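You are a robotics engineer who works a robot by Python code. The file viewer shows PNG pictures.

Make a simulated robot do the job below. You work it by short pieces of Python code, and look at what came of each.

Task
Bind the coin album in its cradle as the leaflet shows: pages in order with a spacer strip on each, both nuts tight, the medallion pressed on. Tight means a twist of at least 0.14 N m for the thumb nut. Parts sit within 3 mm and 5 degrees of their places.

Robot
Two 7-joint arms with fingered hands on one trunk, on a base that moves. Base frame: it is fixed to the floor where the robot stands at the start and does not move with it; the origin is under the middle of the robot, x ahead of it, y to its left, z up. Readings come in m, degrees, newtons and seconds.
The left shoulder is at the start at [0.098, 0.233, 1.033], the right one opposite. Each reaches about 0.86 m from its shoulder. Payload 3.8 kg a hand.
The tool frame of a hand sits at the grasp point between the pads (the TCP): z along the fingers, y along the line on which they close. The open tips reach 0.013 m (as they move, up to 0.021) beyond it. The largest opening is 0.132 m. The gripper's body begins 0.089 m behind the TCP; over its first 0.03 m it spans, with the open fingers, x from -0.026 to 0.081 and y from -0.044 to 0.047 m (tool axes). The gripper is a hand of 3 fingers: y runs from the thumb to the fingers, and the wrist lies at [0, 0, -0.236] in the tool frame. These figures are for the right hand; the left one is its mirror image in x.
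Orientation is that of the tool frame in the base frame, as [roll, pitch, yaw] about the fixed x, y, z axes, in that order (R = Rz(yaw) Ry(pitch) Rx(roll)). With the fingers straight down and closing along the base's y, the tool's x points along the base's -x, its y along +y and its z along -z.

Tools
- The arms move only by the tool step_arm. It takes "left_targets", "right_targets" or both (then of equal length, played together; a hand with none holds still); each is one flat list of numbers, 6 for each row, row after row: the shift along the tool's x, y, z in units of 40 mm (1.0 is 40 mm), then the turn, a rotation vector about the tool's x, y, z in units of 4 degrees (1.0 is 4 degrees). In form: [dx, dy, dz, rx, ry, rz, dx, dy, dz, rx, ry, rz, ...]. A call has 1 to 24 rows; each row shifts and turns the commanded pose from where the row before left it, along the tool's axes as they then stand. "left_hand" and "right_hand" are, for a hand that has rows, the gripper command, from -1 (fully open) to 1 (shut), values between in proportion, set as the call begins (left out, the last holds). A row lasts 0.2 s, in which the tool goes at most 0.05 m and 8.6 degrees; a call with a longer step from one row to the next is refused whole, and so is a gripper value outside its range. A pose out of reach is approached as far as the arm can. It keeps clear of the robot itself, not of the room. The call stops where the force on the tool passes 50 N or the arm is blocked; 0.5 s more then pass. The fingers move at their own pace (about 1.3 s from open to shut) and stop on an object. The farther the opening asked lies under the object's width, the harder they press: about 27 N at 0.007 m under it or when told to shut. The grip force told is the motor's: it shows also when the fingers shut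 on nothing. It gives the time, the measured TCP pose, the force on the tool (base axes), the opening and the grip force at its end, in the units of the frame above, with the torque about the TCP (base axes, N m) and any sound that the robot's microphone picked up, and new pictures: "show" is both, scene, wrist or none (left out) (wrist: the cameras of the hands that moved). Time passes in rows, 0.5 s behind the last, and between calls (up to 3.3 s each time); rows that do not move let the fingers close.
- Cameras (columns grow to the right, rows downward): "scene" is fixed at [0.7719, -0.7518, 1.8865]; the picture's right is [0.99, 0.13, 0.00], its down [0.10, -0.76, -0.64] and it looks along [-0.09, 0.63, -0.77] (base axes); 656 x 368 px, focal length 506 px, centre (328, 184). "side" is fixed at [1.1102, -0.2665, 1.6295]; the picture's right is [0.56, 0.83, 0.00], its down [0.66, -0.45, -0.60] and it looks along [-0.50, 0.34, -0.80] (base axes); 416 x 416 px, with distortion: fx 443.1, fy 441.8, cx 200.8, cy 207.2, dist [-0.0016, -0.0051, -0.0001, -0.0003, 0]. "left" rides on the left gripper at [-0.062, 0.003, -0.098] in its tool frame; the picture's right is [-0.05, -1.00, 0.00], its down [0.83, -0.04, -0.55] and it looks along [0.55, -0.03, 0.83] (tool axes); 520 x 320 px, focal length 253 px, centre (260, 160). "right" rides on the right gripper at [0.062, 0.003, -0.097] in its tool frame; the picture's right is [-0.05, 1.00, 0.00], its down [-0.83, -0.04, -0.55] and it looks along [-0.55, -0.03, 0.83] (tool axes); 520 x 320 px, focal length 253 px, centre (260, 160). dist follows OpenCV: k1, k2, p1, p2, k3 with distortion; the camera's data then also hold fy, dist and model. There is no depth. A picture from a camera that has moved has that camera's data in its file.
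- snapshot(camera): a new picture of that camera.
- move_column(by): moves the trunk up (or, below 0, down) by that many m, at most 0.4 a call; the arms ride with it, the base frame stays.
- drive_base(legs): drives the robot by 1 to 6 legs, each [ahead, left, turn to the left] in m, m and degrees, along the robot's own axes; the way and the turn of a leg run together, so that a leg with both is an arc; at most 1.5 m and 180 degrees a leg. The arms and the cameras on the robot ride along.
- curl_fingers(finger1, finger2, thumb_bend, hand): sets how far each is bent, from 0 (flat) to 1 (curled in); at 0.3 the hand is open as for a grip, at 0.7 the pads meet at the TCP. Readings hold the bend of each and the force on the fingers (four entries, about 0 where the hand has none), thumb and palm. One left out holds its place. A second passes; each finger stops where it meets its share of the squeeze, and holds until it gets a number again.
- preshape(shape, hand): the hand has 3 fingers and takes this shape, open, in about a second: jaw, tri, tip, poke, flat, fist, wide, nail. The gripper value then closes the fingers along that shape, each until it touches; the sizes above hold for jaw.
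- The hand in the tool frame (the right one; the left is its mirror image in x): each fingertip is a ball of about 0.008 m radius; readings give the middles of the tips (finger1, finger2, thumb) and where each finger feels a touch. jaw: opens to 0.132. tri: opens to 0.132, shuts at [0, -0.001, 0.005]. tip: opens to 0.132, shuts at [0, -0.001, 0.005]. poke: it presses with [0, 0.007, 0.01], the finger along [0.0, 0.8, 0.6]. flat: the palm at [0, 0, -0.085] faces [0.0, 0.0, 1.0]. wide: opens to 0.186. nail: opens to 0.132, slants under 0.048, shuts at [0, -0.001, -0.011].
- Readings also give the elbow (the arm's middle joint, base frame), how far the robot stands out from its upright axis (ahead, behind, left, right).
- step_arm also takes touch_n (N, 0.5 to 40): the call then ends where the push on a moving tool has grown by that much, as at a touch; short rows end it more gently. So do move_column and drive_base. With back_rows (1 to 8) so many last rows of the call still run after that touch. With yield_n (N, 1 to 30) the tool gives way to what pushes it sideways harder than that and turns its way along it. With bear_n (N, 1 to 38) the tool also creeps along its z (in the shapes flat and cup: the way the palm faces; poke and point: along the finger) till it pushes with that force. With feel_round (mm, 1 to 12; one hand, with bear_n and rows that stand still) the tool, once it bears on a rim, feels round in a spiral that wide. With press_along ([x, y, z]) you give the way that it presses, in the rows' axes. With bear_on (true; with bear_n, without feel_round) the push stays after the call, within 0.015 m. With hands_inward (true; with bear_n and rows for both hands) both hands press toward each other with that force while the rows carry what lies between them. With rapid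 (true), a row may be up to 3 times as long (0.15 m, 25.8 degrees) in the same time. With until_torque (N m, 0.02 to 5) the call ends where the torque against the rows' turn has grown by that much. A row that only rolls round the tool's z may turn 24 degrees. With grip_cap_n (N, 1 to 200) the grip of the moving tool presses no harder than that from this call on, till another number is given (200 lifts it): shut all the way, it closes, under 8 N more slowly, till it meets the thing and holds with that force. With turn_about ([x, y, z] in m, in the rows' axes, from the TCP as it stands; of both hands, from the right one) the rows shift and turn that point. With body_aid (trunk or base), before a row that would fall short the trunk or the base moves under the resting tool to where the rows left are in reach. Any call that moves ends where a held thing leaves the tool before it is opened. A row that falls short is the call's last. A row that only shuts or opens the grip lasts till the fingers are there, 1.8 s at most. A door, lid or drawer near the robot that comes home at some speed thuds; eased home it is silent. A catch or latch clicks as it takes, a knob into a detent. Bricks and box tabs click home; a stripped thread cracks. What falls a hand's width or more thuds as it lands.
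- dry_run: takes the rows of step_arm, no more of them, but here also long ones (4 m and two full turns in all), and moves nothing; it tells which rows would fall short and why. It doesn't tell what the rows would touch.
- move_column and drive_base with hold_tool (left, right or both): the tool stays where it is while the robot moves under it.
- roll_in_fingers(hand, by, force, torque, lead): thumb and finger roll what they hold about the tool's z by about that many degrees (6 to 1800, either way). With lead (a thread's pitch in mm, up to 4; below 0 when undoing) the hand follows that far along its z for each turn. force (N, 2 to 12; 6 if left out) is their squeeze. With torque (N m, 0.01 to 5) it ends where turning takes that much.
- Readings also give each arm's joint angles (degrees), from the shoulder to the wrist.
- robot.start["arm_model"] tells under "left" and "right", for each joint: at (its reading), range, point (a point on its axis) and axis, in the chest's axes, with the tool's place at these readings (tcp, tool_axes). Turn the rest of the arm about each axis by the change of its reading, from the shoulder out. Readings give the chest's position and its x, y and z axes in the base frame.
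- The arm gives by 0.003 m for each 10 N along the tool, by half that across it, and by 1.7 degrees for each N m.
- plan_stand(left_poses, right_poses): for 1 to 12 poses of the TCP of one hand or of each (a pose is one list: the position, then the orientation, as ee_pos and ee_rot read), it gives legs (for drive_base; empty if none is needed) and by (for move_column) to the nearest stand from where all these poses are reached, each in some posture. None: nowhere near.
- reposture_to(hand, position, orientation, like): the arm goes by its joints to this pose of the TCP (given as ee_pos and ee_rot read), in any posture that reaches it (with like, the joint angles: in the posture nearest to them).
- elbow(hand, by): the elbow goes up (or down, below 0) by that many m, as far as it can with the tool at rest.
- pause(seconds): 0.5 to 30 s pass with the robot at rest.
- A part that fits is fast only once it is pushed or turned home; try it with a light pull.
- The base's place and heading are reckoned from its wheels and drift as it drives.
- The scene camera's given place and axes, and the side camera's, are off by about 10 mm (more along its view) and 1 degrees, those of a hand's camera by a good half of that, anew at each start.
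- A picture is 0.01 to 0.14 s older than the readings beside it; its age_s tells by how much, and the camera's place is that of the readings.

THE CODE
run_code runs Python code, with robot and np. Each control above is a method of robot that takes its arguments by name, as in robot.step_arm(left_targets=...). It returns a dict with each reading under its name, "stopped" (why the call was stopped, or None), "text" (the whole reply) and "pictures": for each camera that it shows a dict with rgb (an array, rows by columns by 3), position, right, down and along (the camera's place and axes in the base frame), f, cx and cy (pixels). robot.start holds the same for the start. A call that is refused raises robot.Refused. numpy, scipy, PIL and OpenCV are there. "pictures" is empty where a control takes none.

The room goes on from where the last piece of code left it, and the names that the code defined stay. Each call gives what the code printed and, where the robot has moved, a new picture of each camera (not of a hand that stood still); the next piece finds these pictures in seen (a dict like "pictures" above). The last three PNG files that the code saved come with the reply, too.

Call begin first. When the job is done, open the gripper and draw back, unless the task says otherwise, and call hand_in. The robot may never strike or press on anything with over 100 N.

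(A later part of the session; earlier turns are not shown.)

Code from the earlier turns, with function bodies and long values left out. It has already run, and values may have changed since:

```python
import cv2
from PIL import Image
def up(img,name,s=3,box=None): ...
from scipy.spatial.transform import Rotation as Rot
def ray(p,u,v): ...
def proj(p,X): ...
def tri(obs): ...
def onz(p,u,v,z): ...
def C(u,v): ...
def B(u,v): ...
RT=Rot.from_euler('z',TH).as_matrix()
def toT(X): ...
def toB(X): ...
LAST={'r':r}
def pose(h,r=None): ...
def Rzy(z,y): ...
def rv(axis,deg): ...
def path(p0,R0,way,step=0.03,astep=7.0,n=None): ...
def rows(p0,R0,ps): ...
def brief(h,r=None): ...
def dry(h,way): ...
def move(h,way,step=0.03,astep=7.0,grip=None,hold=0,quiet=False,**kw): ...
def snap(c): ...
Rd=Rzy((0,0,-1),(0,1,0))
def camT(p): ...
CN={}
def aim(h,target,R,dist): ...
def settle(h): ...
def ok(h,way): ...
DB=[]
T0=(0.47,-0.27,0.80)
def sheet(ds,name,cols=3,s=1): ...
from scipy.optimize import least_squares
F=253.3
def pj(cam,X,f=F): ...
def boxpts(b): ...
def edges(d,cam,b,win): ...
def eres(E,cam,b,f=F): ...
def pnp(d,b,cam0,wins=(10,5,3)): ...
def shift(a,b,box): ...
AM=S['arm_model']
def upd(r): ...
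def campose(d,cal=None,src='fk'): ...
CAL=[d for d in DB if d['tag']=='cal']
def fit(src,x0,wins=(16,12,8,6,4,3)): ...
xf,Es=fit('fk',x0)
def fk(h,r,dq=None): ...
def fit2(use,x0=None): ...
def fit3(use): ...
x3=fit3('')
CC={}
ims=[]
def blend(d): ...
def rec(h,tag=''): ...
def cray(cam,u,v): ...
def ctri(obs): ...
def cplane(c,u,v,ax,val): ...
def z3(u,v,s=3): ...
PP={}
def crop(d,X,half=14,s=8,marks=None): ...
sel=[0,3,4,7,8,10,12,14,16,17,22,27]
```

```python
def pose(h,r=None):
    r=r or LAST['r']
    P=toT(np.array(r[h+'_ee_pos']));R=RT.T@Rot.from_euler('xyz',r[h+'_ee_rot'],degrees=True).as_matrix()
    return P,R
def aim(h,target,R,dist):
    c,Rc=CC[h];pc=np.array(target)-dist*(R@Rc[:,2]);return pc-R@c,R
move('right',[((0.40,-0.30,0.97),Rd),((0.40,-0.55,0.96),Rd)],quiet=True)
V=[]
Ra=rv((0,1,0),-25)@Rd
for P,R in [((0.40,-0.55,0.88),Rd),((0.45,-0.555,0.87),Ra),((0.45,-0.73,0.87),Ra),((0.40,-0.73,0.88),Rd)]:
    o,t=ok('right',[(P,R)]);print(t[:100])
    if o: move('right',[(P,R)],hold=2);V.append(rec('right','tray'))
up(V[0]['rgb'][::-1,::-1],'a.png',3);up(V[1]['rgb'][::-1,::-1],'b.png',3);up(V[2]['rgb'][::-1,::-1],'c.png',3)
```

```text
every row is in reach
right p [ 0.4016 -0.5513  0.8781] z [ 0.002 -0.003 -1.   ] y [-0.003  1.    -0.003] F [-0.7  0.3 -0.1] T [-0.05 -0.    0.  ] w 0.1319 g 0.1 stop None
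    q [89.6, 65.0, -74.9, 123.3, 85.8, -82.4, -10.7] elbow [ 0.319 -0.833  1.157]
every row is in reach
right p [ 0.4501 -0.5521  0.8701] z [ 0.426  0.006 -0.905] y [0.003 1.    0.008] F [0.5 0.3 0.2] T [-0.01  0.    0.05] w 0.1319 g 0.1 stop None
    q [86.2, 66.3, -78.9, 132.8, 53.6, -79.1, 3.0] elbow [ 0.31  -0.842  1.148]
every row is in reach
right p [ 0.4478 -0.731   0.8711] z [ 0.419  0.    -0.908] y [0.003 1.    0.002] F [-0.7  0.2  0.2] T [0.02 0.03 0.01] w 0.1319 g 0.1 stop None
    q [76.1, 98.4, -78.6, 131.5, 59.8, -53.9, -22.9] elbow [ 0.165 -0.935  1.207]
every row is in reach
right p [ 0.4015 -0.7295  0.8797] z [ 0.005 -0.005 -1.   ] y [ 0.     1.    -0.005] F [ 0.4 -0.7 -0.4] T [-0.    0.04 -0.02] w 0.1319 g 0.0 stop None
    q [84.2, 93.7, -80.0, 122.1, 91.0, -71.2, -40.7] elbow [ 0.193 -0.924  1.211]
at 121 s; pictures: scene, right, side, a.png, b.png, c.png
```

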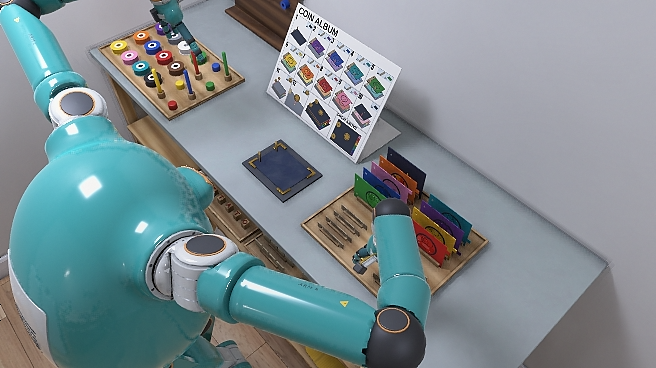

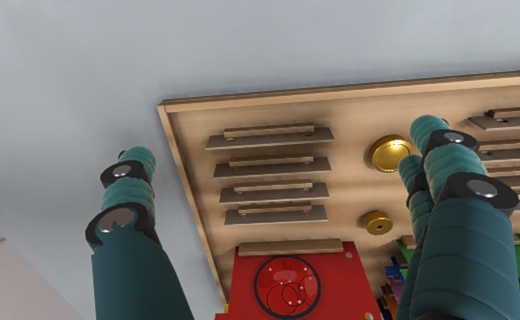

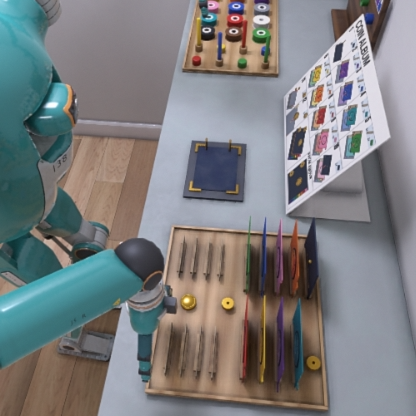

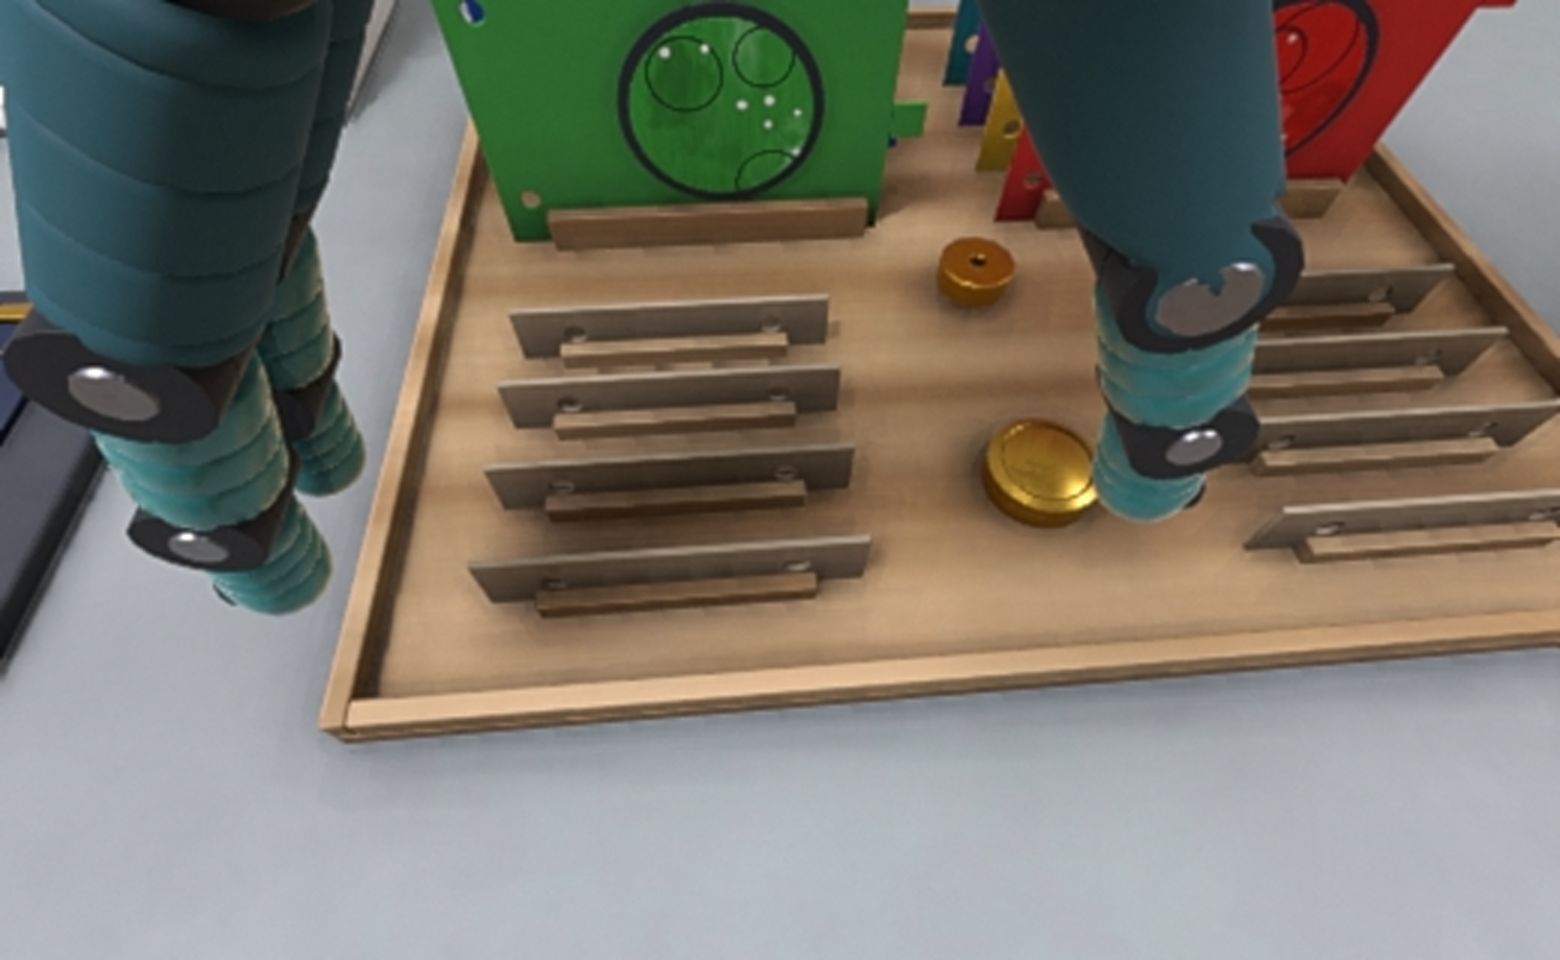

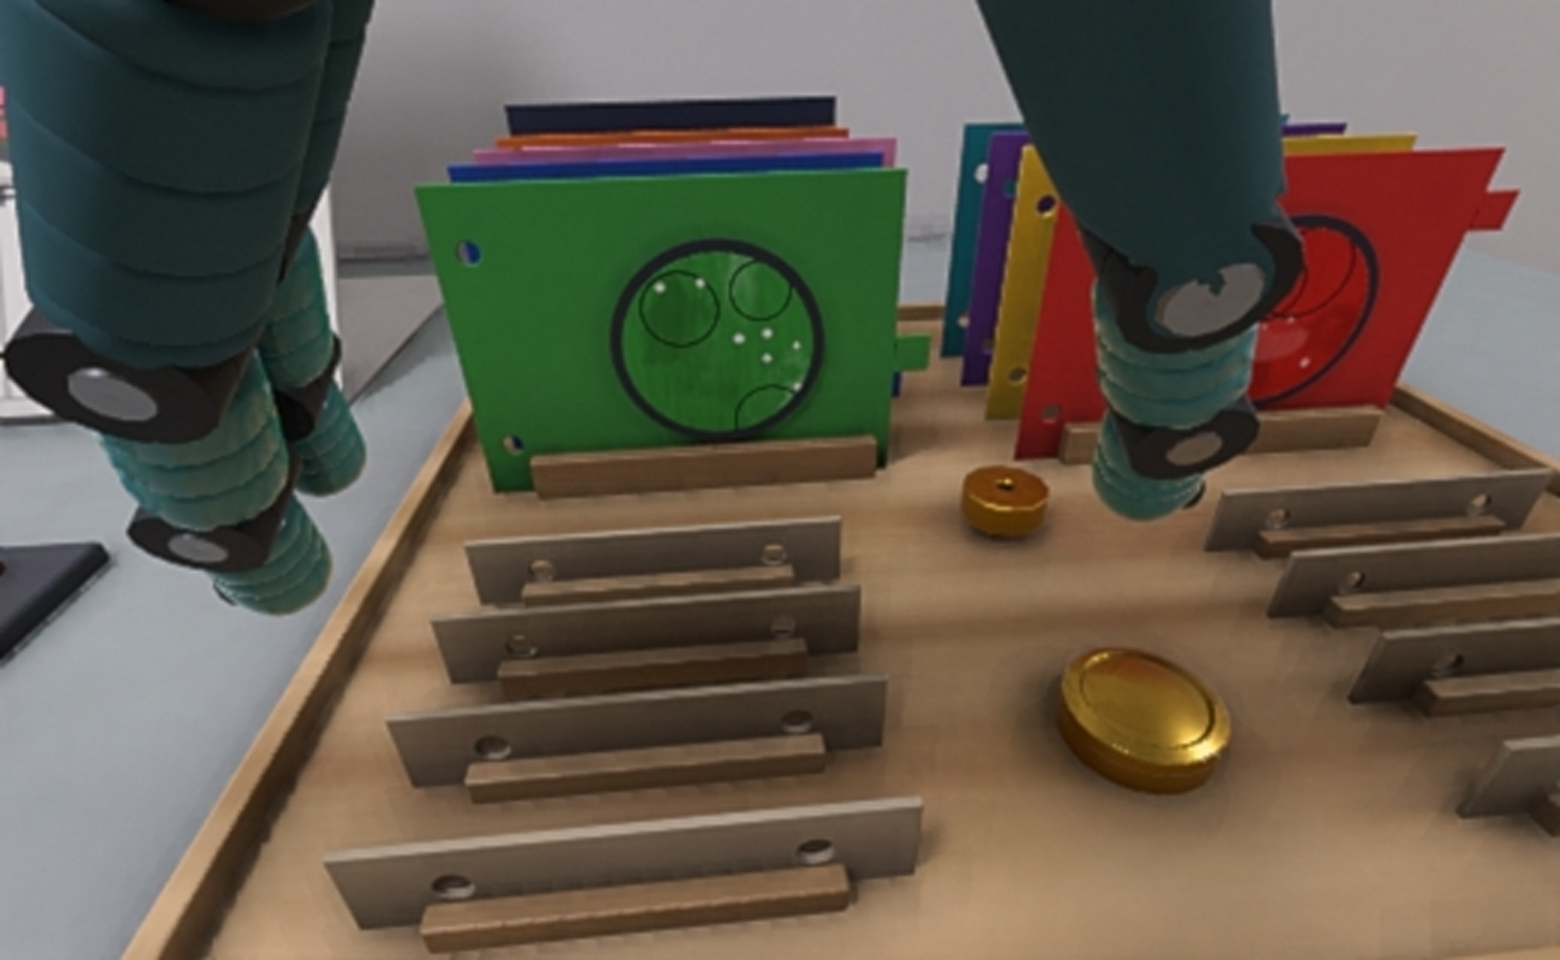

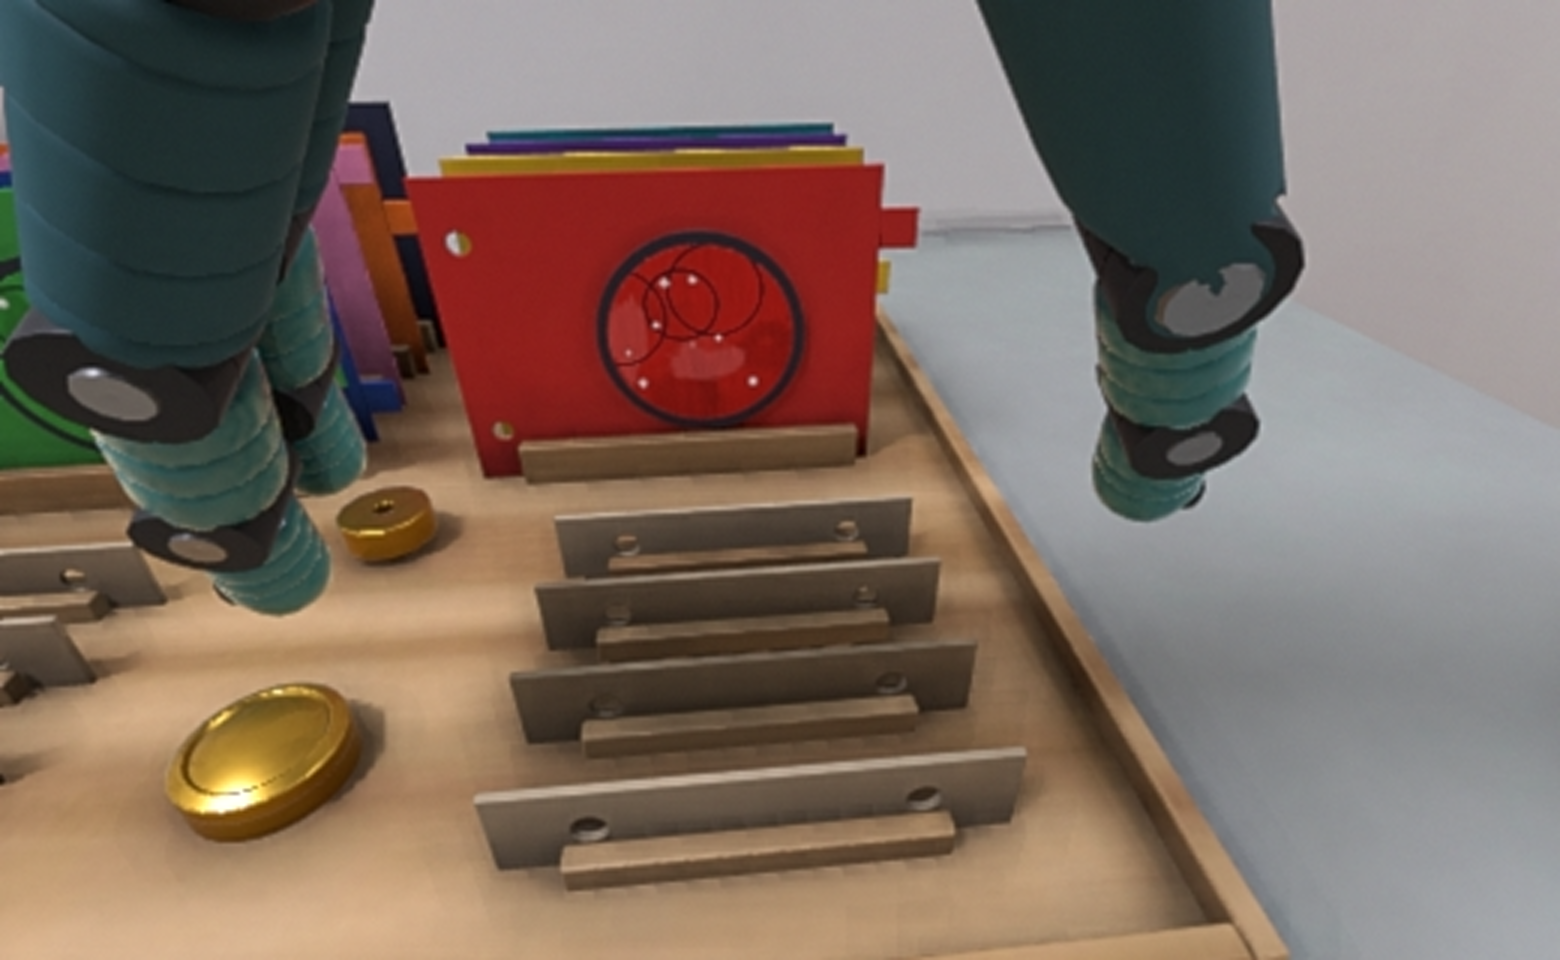

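```python
def fl(d,U,V_):
    u,v=z3(U,V_);return (d,519-u,319-v)
for P,R in [((0.45,-0.70,0.97),Rd),((0.56,-0.73,0.98),rv((0,1,0),20)@Rd),((0.56,-0.55,0.98),rv((0,1,0),20)@Rd),((0.47,-0.55,0.93),rv((0,1,0),25)@Rd),((0.47,-0.73,0.93),rv((0,1,0),25)@Rd)]:
    o,t=ok('right',[(P,R)]);print(t[:100])
    if o: move('right',[(P,R)],hold=2,quiet=True);V.append(rec('right','tray'))
up(V[5]['rgb'][::-1,::-1],'a.png',3);up(V[6]['rgb'][::-1,::-1],'b.png',3);up(V[7]['rgb'][::-1,::-1],'c.png',3)
for n,a,b in [('ghl',(531,199),(513,443)),('ghu',(471,10),(467,253)),('gBL',(516,241),(495,491)),('gBR',(875,227),(886,468)),('sTL',(470,565),(325,858)),('sTR',(871,537),(922,799)),('sBL',(495,602),(362,927)),('sBR',(864,576),(915,872)),('sh1',(556,583),(453,885)),('sh2',(797,566),(815,850))]:
    print(n,*ctri([fl(V[0],*a),fl(V[1],*b)]))
print('nut',*ctri([fl(V[0],978,260),fl(V[1],1005,485),fl(V[2],384,507)]))
print('med',*ctri([fl(V[0],1043,463),fl(V[1],1143,707),fl(V[2],262,745)]))
print('rTR',*ctri([fl(V[1],1504,149),fl(V[2],884,165)]));print('rBL',*ctri([fl(V[0],995,221),fl(V[1],1016,458),fl(V[2],484,476)]))
```

```text
every row is in reach
every row is in reach
every row is in reach
every row is in reach
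every row is in reach
ghl [ 0.544  -0.4877  0.8302] [0.7 0.7]
ghu [ 0.5481 -0.4858  0.8853] [0.6 0.6]
gBL [ 0.545  -0.4783  0.8131] [0.6 0.6]
gBR [ 0.5539 -0.6026  0.8086] [0.6 0.6]
sTL [ 0.4103 -0.4925  0.8351] [0.5 0.5]
sTR [ 0.4185 -0.5827  0.8265] [0.5 0.5]
sBL [ 0.4084 -0.4938  0.8199] [0.4 0.4]
sBR [ 0.4183 -0.5831  0.8059] [0.6 0.6]
sh1 [ 0.4073 -0.5105  0.8308] [0.4 0.4]
sh2 [ 0.4128 -0.5645  0.8239] [0.7 0.7]
nut [ 0.5248 -0.6318  0.8187] [1.  0.7 1. ]
med [ 0.4461 -0.6357  0.8141] [0.1 0.9 1. ]
rTR [ 0.5628 -0.7774  0.9003] [0.5 0.5]
rBL [ 0.5594 -0.6481  0.8068] [1.  0.5 1. ]
at 129 s; pictures: scene, right, side, a.png, b.png, c.png
```

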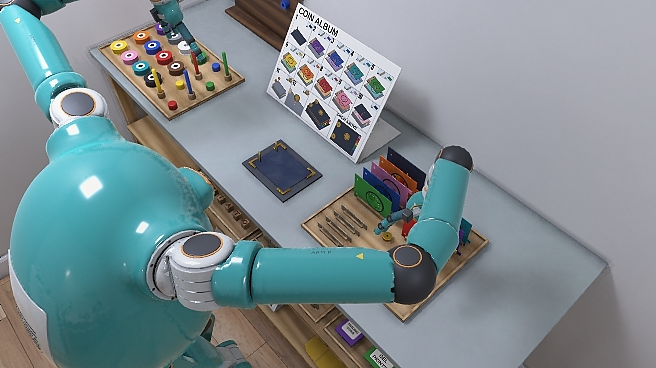

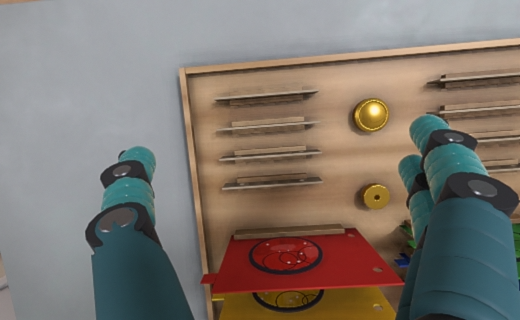

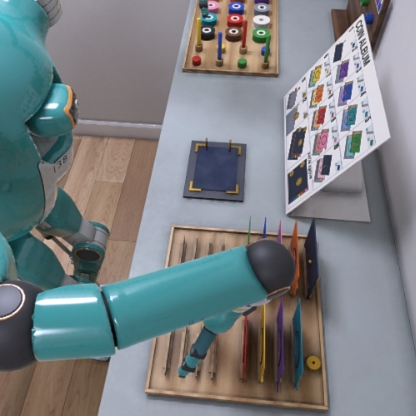

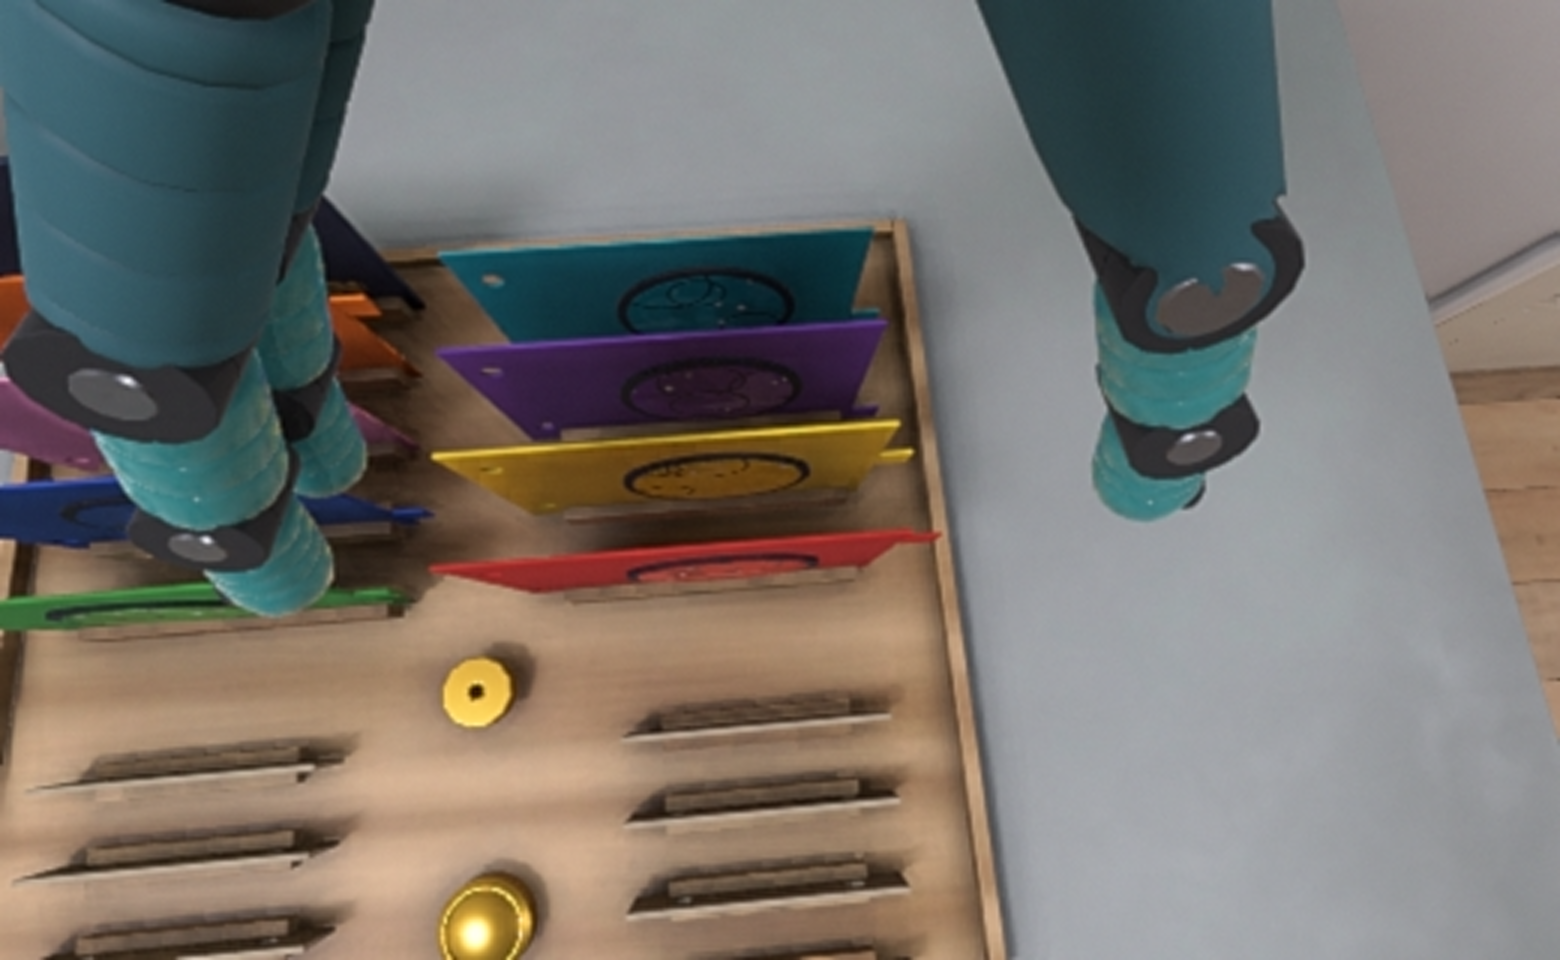

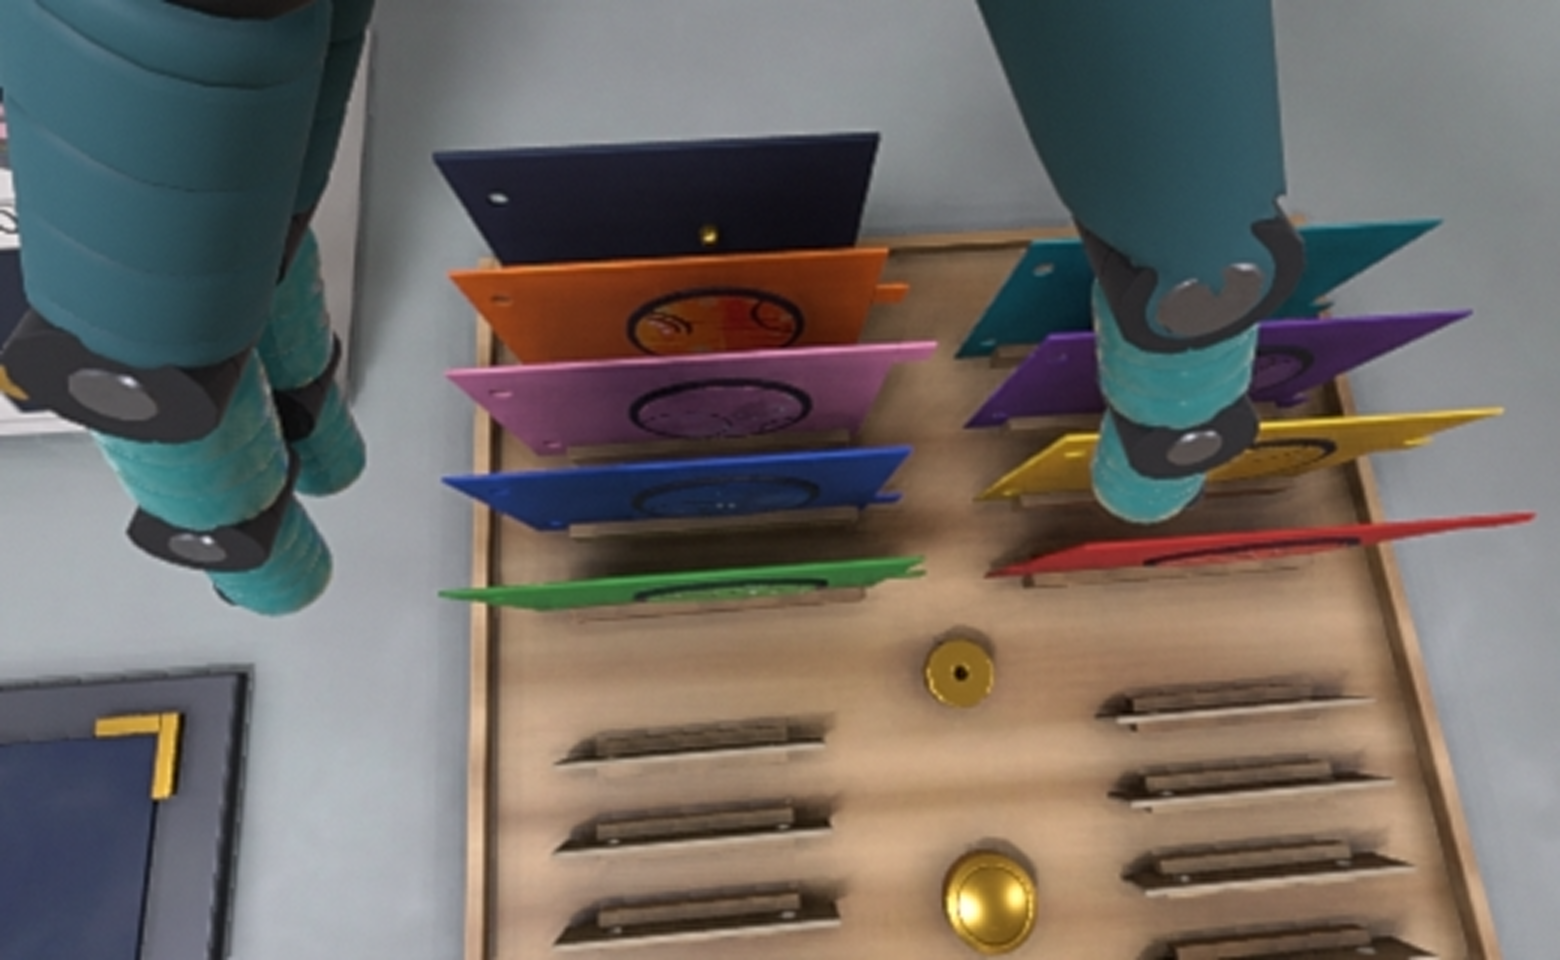

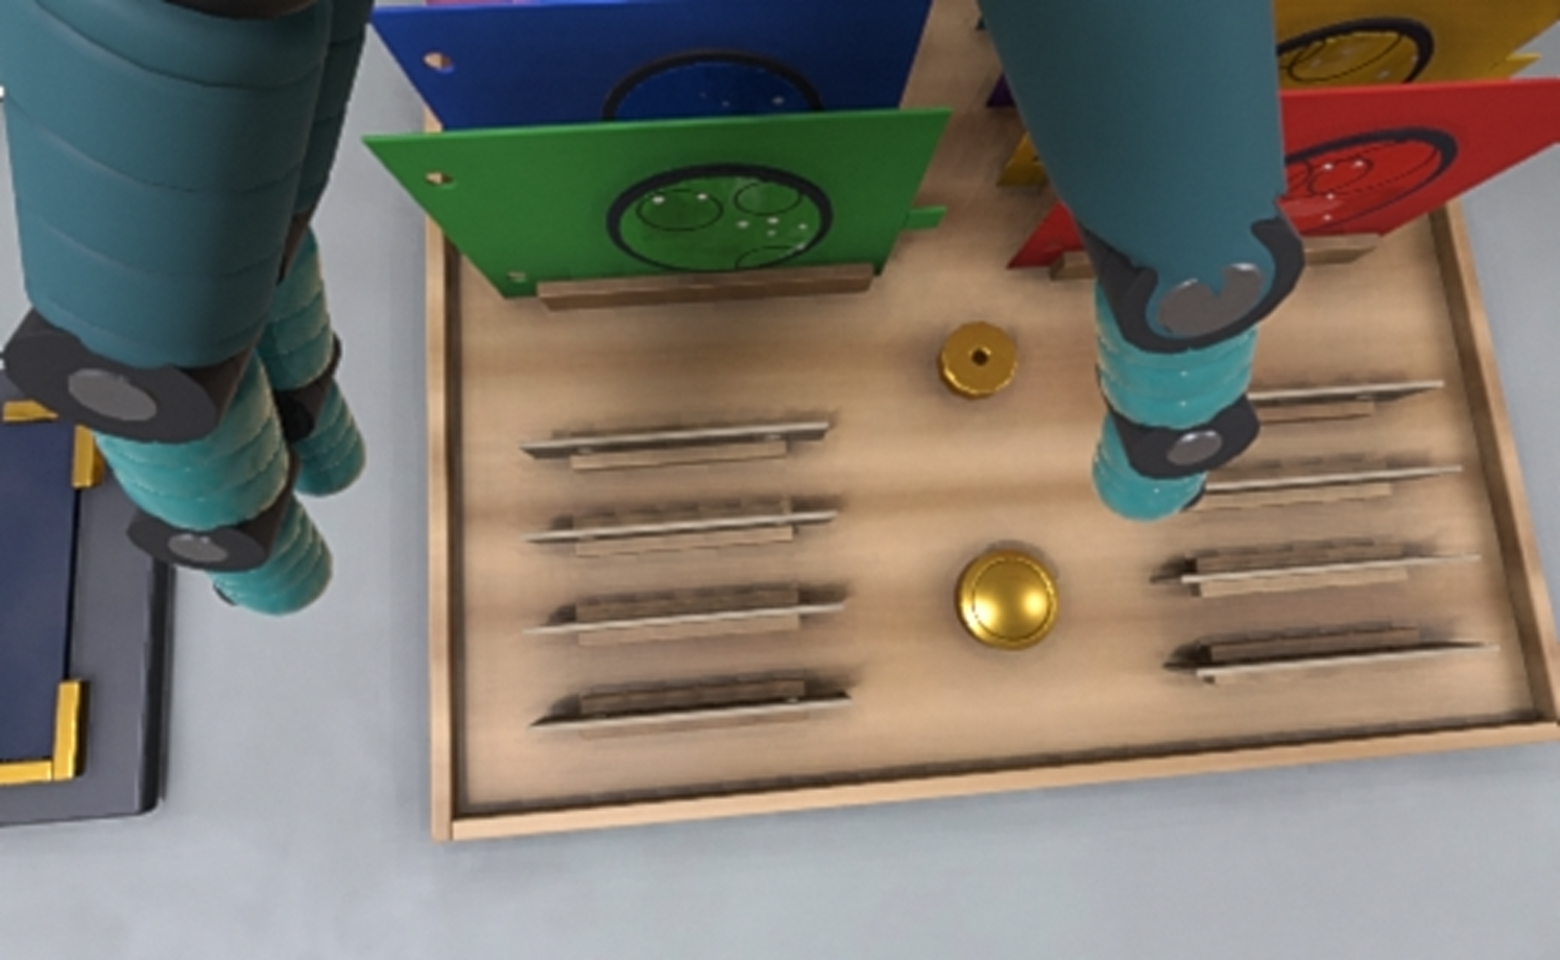

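```python
def T_(n,*o):
    X,e=ctri([fl(V[i],u,v) for i,u,v in o]);print(n,X,e);return X
G={}
G['gTL']=T_('gTL',(1,416,186),(6,440,595),(7,363,139));G['gTR']=T_('gTR',(1,906,170),(6,921,558),(7,950,109));T_('gBL',(1,495,491),(7,504,297),(6,535,610))
T_('gh',(1,467,253),(7,438,178));T_('gh',(1,513,443),(7,517,276))
for n,o in dict(L0l=((1,325,858),(7,532,727)),L0r=((1,922,799),(7,851,699)),L1l=((1,387,718),(7,523,632)),L1r=((1,887,676),(7,845,605)),L2l=((1,431,619),(7,523,540)),L2r=((1,860,587),(7,837,514)),L3l=((1,466,543),(7,519,445)),L3r=((1,841,517),(7,830,424)),
 R0l=((2,474,796),(7,1197,674)),R0r=((2,1026,748),(7,1499,649)),R1l=((2,510,675),(7,1182,577),(5,627,918)),R1r=((2,977,641),(7,1480,557),(5,910,886)),R2l=((2,536,587),(5,625,826)),R2r=((2,940,560),(5,901,799),(7,1462,469)),R3l=((2,555,518),(5,622,740)),R3r=((2,912,498),(5,890,716),(7,1444,383)),
 tealL=((5,440,254),(6,1031,241),(2,487,133)),tealR=((5,874,229),(6,1443,220),(2,833,124)),purpleL=((5,439,351),(6,1050,335),(2,466,145)),purpleR=((5,888,321),(6,1472,311),(2,846,135)),yellowL=((5,431,455),(6,1064,435),(2,439,160)),yellowR=((5,901,421),(6,1504,409),(2,863,148)),redL=((5,429,569),(6,1083,544),(2,406,179)),redR=((5,918,530),(6,1535,514),(2,884,165)),
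 coverL=((6,433,154),(1,505,105)),coverR=((6,880,132),(1,836,97)),orangeL=((6,449,273),(1,495,139)),orangeR=((6,888,248),(1,848,128)),pinkL=((6,446,373),(1,474,151)),pinkR=((6,937,342),(1,896,138)),blueL=((6,443,479),(1,448,167)),blueR=((6,911,447),(1,883,153))).items():
    G[n]=T_(n,*o)
G['nut1']=T_('nut',(5,476,691),(6,960,673),(7,980,356),(1,1005,485),(2,384,507));G['med']=T_('med',(7,1007,598),(6,990,905),(1,1143,707),(2,262,745))
x=G['L0l'][0]
for n,uv in [('TL',(325,858)),('TR',(922,799)),('BL',(362,927)),('BR',(915,872)),('h1',(453,885)),('h1l',(432,886)),('h1r',(475,884)),('h2',(815,850))]:print(n,cplane(*fl(V[1],*uv),0,x))
x=G['gTL'][0]
for n,uv in [('TL',(416,186)),('h',(467,253)),('hl',(455,253)),('hr',(481,253)),('h2',(513,443)),('BL',(495,491)),('TR',(906,170)),('tab',(931,335)),('tab',(929,371))]:print(n,cplane(*fl(V[1],*uv),0,x))
```

```text
gTL [ 0.5515 -0.4749  0.9017] [0.2 0.3 0.1]
gTR [ 0.5559 -0.6024  0.9007] [0.4 0.4 0.1]
gBL [ 0.5533 -0.4741  0.8078] [0.4 0.7 1.1]
gh [ 0.5522 -0.4837  0.8841] [0. 0.]
gh [ 0.5528 -0.4842  0.8252] [0.2 0.2]
L0l [ 0.4155 -0.4883  0.8268] [1.1 1.1]
L0r [ 0.4189 -0.582   0.8262] [0.3 0.3]
L1l [ 0.4429 -0.4867  0.8271] [0.1 0.1]
L1r [ 0.4462 -0.5815  0.8264] [0. 0.]
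L2l [ 0.4696 -0.4866  0.8275] [0.4 0.4]
L2r [ 0.4735 -0.5805  0.8264] [0.2 0.2]
L3l [ 0.4985 -0.4854  0.8267] [0.1 0.1]
L3r [ 0.5014 -0.5799  0.8266] [0.2 0.2]
R0l [ 0.4217 -0.6864  0.8271] [1.1 1.1]
R0r [ 0.4241 -0.781   0.8276] [1.2 1.2]
R1l [ 0.4497 -0.6858  0.8266] [0.9 0.9 0.6]
R1r [ 0.4523 -0.7807  0.8262] [0.9 1.  0.6]
R2l [ 0.4774 -0.6857  0.8268] [0.2 0.2]
R2r [ 0.4799 -0.7799  0.826 ] [0.6 0.4 0.8]
R3l [ 0.5051 -0.6849  0.8268] [0.2 0.2]
R3r [ 0.5076 -0.7788  0.8258] [0.6 0.4 0.4]
tealL [ 0.6506 -0.645   0.8999] [0.2 0.8 0.8]
tealR [ 0.6537 -0.7739  0.9001] [0.4 0.1 0.3]
purpleL [ 0.6197 -0.6465  0.9004] [0.1 0.5 0.6]
purpleR [ 0.6233 -0.7751  0.9004] [0.3 0.3 0.1]
yellowL [ 0.5892 -0.6465  0.9008] [0.6 0.6 1.1]
yellowR [ 0.5924 -0.7761  0.9008] [0.5 0.5 0.1]
redL [ 0.558  -0.6476  0.9011] [0.6 0.7 1.2]
redR [ 0.5614 -0.7774  0.9008] [0.7 0.6 0.4]
coverL [ 0.6782 -0.4685  0.9085] [0. 0.]
coverR [ 0.6834 -0.5998  0.9073] [0.1 0.1]
orangeL [ 0.6445 -0.4716  0.9005] [0.1 0.1]
orangeR [ 0.6492 -0.6004  0.9   ] [0.2 0.2]
pinkL [ 0.6134 -0.4727  0.901 ] [0. 0.]
pinkR [ 0.6185 -0.6124  0.9002] [0.1 0.1]
blueL [ 0.5828 -0.4736  0.9011] [0.1 0.1]
blueR [ 0.5872 -0.6022  0.9004] [0. 0.]
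nut [ 0.5237 -0.6313  0.8194] [0.3 1.1 0.5 0.6 1.5]
med [ 0.4452 -0.6351  0.8148] [0.8 1.3 0.6 1.7]
TL [ 0.4155 -0.487   0.8266]
TR [ 0.4155 -0.5812  0.831 ]
BL [ 0.4155 -0.4866  0.8066]
BR [ 0.4155 -0.5815  0.8109]
h1 [ 0.4155 -0.5044  0.8169]
h1l [ 0.4155 -0.501   0.8171]
h1r [ 0.4155 -0.5079  0.8168]
h2 [ 0.4155 -0.5641  0.8194]
TL [ 0.5515 -0.4752  0.9016]
h [ 0.5515 -0.484   0.8843]
hl [ 0.5515 -0.4809  0.8844]
hr [ 0.5515 -0.4877  0.8841]
h2 [ 0.5515 -0.4844  0.826 ]
BL [ 0.5515 -0.4752  0.8089]
TR [ 0.5515 -0.6018  0.9015]
tab [ 0.5515 -0.6124  0.8554]
tab [ 0.5515 -0.6128  0.8438]
at 129 s; pictures: none, as the robot has not moved
```

```python
Q=rv((0,0,1),-1.55)
TH=np.radians(51.55);RT=Rot.from_euler('z',TH).as_matrix()
for k in G:G[k]=Q@G[k]
for d in DB:
    d['P'],d['R']=pose(d['h'],d['r']);blend(d)
POST=np.array([Q@[0.4288,-0.2117,0.8508],Q@[0.4887,-0.2101,0.8508]]);print(POST)
for k in G:print(k,G[k])
def meas(h,r=None):
    r=r or LAST['r'];P,R=pose(h,r);Pf,Rf=fk(h,r)
    return (P+Pf)/2,Rot.from_matrix([R,Rf]).mean().as_matrix()
CMD={h:meas(h) for h in('left','right')}
def resync(h,a=0.3):
    P,R=CMD[h];Pm,Rm=meas(h);w=Rot.from_matrix(Rm@R.T).as_rotvec()
    if LAST['r']['stopped'] or np.linalg.norm(Pm-P)>0.005 or np.linalg.norm(w)>0.025:a=1
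    CMD[h]=(P+a*(Pm-P),Rot.from_rotvec(a*w).as_matrix()@R)
def brief(h,r=None):
    r=r or LAST['r'];p,R=meas(h,r)
    print(h,'p',p,'z',R[:,2].round(3),'y',R[:,1].round(3),'F',toT(r[h+'_contact_force']).round(1),'T',toT(r[h+'_wrist_torque']).round(2),'w',r[h+'_width'],'g',r[h+'_finger_force'],'stop',r['stopped'])
    for l in r['text'].split('\n'):
        if any(w in l.lower() for w in('sound','heard','click','thud','crack','short')):print('   !!',l)
def qq(h):print('    q',LAST['r'][h+'_joint angles'],'elbow',toT(LAST['r'][h+'_elbow']).round(3))
def ok(h,way):
    p0,R0=CMD[h];rw=rows(p0,R0,path(p0,R0,way,n=1))
    t=robot.dry_run(**{h+'_targets':rw.ravel().tolist()})['text'].split('\n')[0]
    return ('every row is in reach' in t),t
def move(h,way,step=0.03,astep=7.0,grip=None,hold=1,quiet=False,sync=0.3,**kw):
    p0,R0=CMD[h];ps=path(p0,R0,way,step,astep);ps+=[ps[-1]]*hold;rw=rows(p0,R0,ps)
    for i in range(0,len(rw),24):
        a={h+'_targets':rw[i:i+24].ravel().tolist()}
        if grip is not None and i==0:a[h+'_hand']=grip
        r=upd(robot.step_arm(**a,**kw))
        if r['stopped']:break
    CMD[h]=ps[-1];err=np.linalg.norm(meas(h)[0]-ps[-1][0]);resync(h,sync)
    if err>0.004 and not r['stopped']:print('OFF by',err,r['text'].split('\n')[-1])
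    if not quiet or r['stopped']:brief(h)
    return r
def grip(h,v,n=1,**kw):
    r=upd(robot.step_arm(**{h+'_targets':[0]*6*n,h+'_hand':float(v)},**kw));return r
s2=np.sqrt(.5)
RL=Rzy((0,-s2,-s2),(0,-s2,s2));RR=Rzy((0,s2,-s2),(0,s2,s2))
print(RL,RR)
for R in (Rzy((0,-s2,-s2),(0,-s2,s2)),Rzy((0,-s2,-s2),(0,s2,-s2))):
    print(ok('left',[((0.42,-0.2,1.05),R),((0.42,-0.33,1.0),R)]))
for R in (Rzy((0,s2,-s2),(0,s2,s2)),Rzy((0,s2,-s2),(0,-s2,-s2))):
    print(ok('right',[((0.42,-0.6,1.05),R),((0.42,-0.40,1.0),R)]))
```

```text
[[ 0.4229 -0.2232  0.8508]
 [ 0.4828 -0.2232  0.8508]]
gTL [ 0.5384 -0.4897  0.9017]
gTR [ 0.5394 -0.6173  0.9007]
L0l [ 0.4022 -0.4993  0.8268]
L0r [ 0.403  -0.5931  0.8262]
L1l [ 0.4296 -0.4985  0.8271]
L1r [ 0.4303 -0.5933  0.8264]
L2l [ 0.4563 -0.4991  0.8275]
L2r [ 0.4577 -0.5931  0.8264]
L3l [ 0.4852 -0.4987  0.8267]
L3r [ 0.4855 -0.5932  0.8266]
R0l [ 0.403  -0.6975  0.8271]
R0r [ 0.4028 -0.7922  0.8276]
R1l [ 0.431  -0.6977  0.8266]
R1r [ 0.4311 -0.7926  0.8262]
R2l [ 0.4587 -0.6984  0.8268]
R2r [ 0.4586 -0.7926  0.826 ]
R3l [ 0.4864 -0.6983  0.8268]
R3r [ 0.4863 -0.7923  0.8258]
tealL [ 0.6329 -0.6624  0.8999]
tealR [ 0.6325 -0.7913  0.9001]
purpleL [ 0.602  -0.663   0.9004]
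purpleR [ 0.6022 -0.7917  0.9004]
yellowL [ 0.5715 -0.6622  0.9008]
yellowR [ 0.5712 -0.7919  0.9008]
redL [ 0.5402 -0.6625  0.9011]
redR [ 0.5402 -0.7923  0.9008]
coverL [ 0.6652 -0.4867  0.9085]
coverR [ 0.6669 -0.618   0.9073]
orangeL [ 0.6315 -0.4889  0.9005]
orangeR [ 0.6327 -0.6177  0.9   ]
pinkL [ 0.6004 -0.4891  0.901 ]
pinkR [ 0.6017 -0.6289  0.9002]
blueL [ 0.5698 -0.4892  0.9011]
blueR [ 0.5707 -0.6178  0.9004]
nut1 [ 0.5065 -0.6452  0.8194]
med [ 0.4279 -0.6469  0.8148]
[[ 1.      0.      0.    ]
 [ 0.     -0.7071 -0.7071]
 [ 0.      0.7071 -0.7071]] [[-1.      0.      0.    ]
 [ 0.      0.7071  0.7071]
 [ 0.      0.7071 -0.7071]]
(False, 'left hand would fall short: row 1, 2 (row 1: joint 1, 3, 7 at its end (1 is at the shoulder); short by 0.086 m and 63.0 degrees; another posture of the arm reaches the last pose; with body_aid the robot looks for a place from which the rows are in reach)')
(True, 'every row is in reach')
(True, 'every row is in reach')
(True, 'every row is in reach')
at 129 s; pictures: scene, side
```

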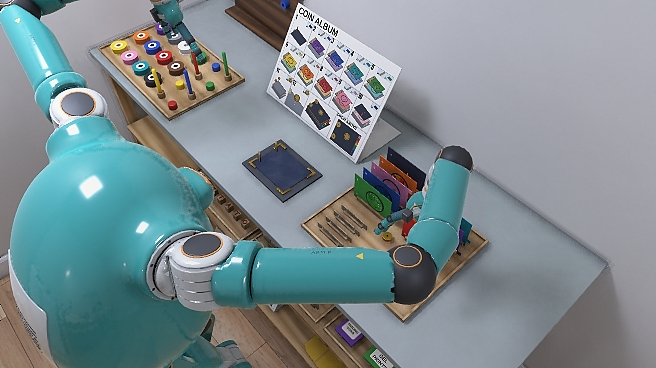

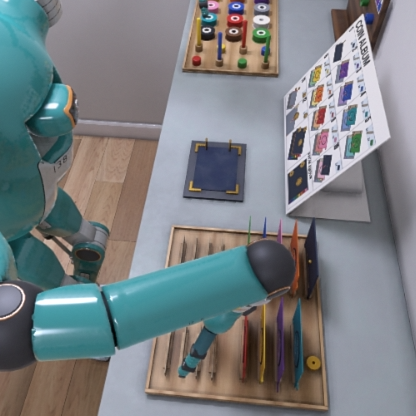

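```python
RP=Rzy((0,0,-1),(-1,0,0))
move('right',[((0.44,-0.65,1.0),Rd),((0.42,-0.5,1.0),RP)]);qq('right')
R=rv((1,0,0),-56)@RP;print(R)
P,R=aim('left',(0.42,-0.5,1.04),R,0.22);print(P,ok('left',[((0.42,-0.15,1.08),RP),(P,R)]))
move('left',[((0.42,-0.15,1.08),RP),(P,R)]);qq('left')
ims=[]
for g in (-0.4,0.6,0.85,1.0):
    r=grip('right',g,6);print(g,r['right_width'],r['right_fingertips'],r['right_bend'],r['right_finger_force']);ims.append(rec('left')['rgb'][::-1,::-1][40:260,130:390])
sheet(ims,'a.png',2,3)
```

```text
OFF by 0.004048230780682131 chest axes: [[0.6018, 0.7487, -0.278], [-0.7794, 0.6265, 0.0001], [0.1742, 0.2166, 0.9606]]
right p [ 0.4237 -0.501   1.0012] z [ 0.004 -0.004 -1.   ] y [-1.     0.008 -0.005] F [ 0.4  0.1 -0.4] T [ 0.01 -0.01  0.02] w 0.1319 g 0.2 stop None
    q [104.6, 56.4, -68.7, 110.5, 100.2, -93.7, -102.1] elbow [ 0.327 -0.785  1.215]
[[ 0.     -1.      0.    ]
 [-0.5592  0.     -0.829 ]
 [ 0.829   0.     -0.5592]]
[ 0.4145 -0.3835  1.0401] (True, 'every row is in reach')
left p [ 0.4121 -0.3827  1.0407] z [-0.001 -0.829 -0.56 ] y [-1.     0.002 -0.002] F [0.  0.3 0.1] T [-0.01 -0.01  0.03] w 0.1318 g 0.0 stop None
    q [87.7, 72.2, -64.2, 119.6, -57.1, 39.4, 53.0] elbow [0.272 0.075 1.175]
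-0.4 0.0904 [[0.012, 0.0541, 0.0055], [-0.0115, 0.0537, 0.0059], [0.0001, -0.0547, 0.0041]] [0.42, 0.42, 0.43] 0.0
0.6 0.0263 [[0.0119, 0.0206, 0.0048], [-0.0123, 0.0209, 0.0047], [0.0, -0.0222, 0.0043]] [0.62, 0.62, 0.62] 0.1
0.85 0.0086 [[0.0119, 0.0129, 0.0056], [-0.0112, 0.0131, 0.005], [0.0001, -0.0132, 0.0045]] [0.67, 0.67, 0.67] 0.1
1.0 0.0 [[0.012, 0.002, 0.0045], [-0.0118, 0.0018, 0.0041], [0.0003, 0.0002, 0.0009]] [0.73, 0.73, 0.72] 27.1
at 147 s; pictures: scene, right, left, side, a.png
```

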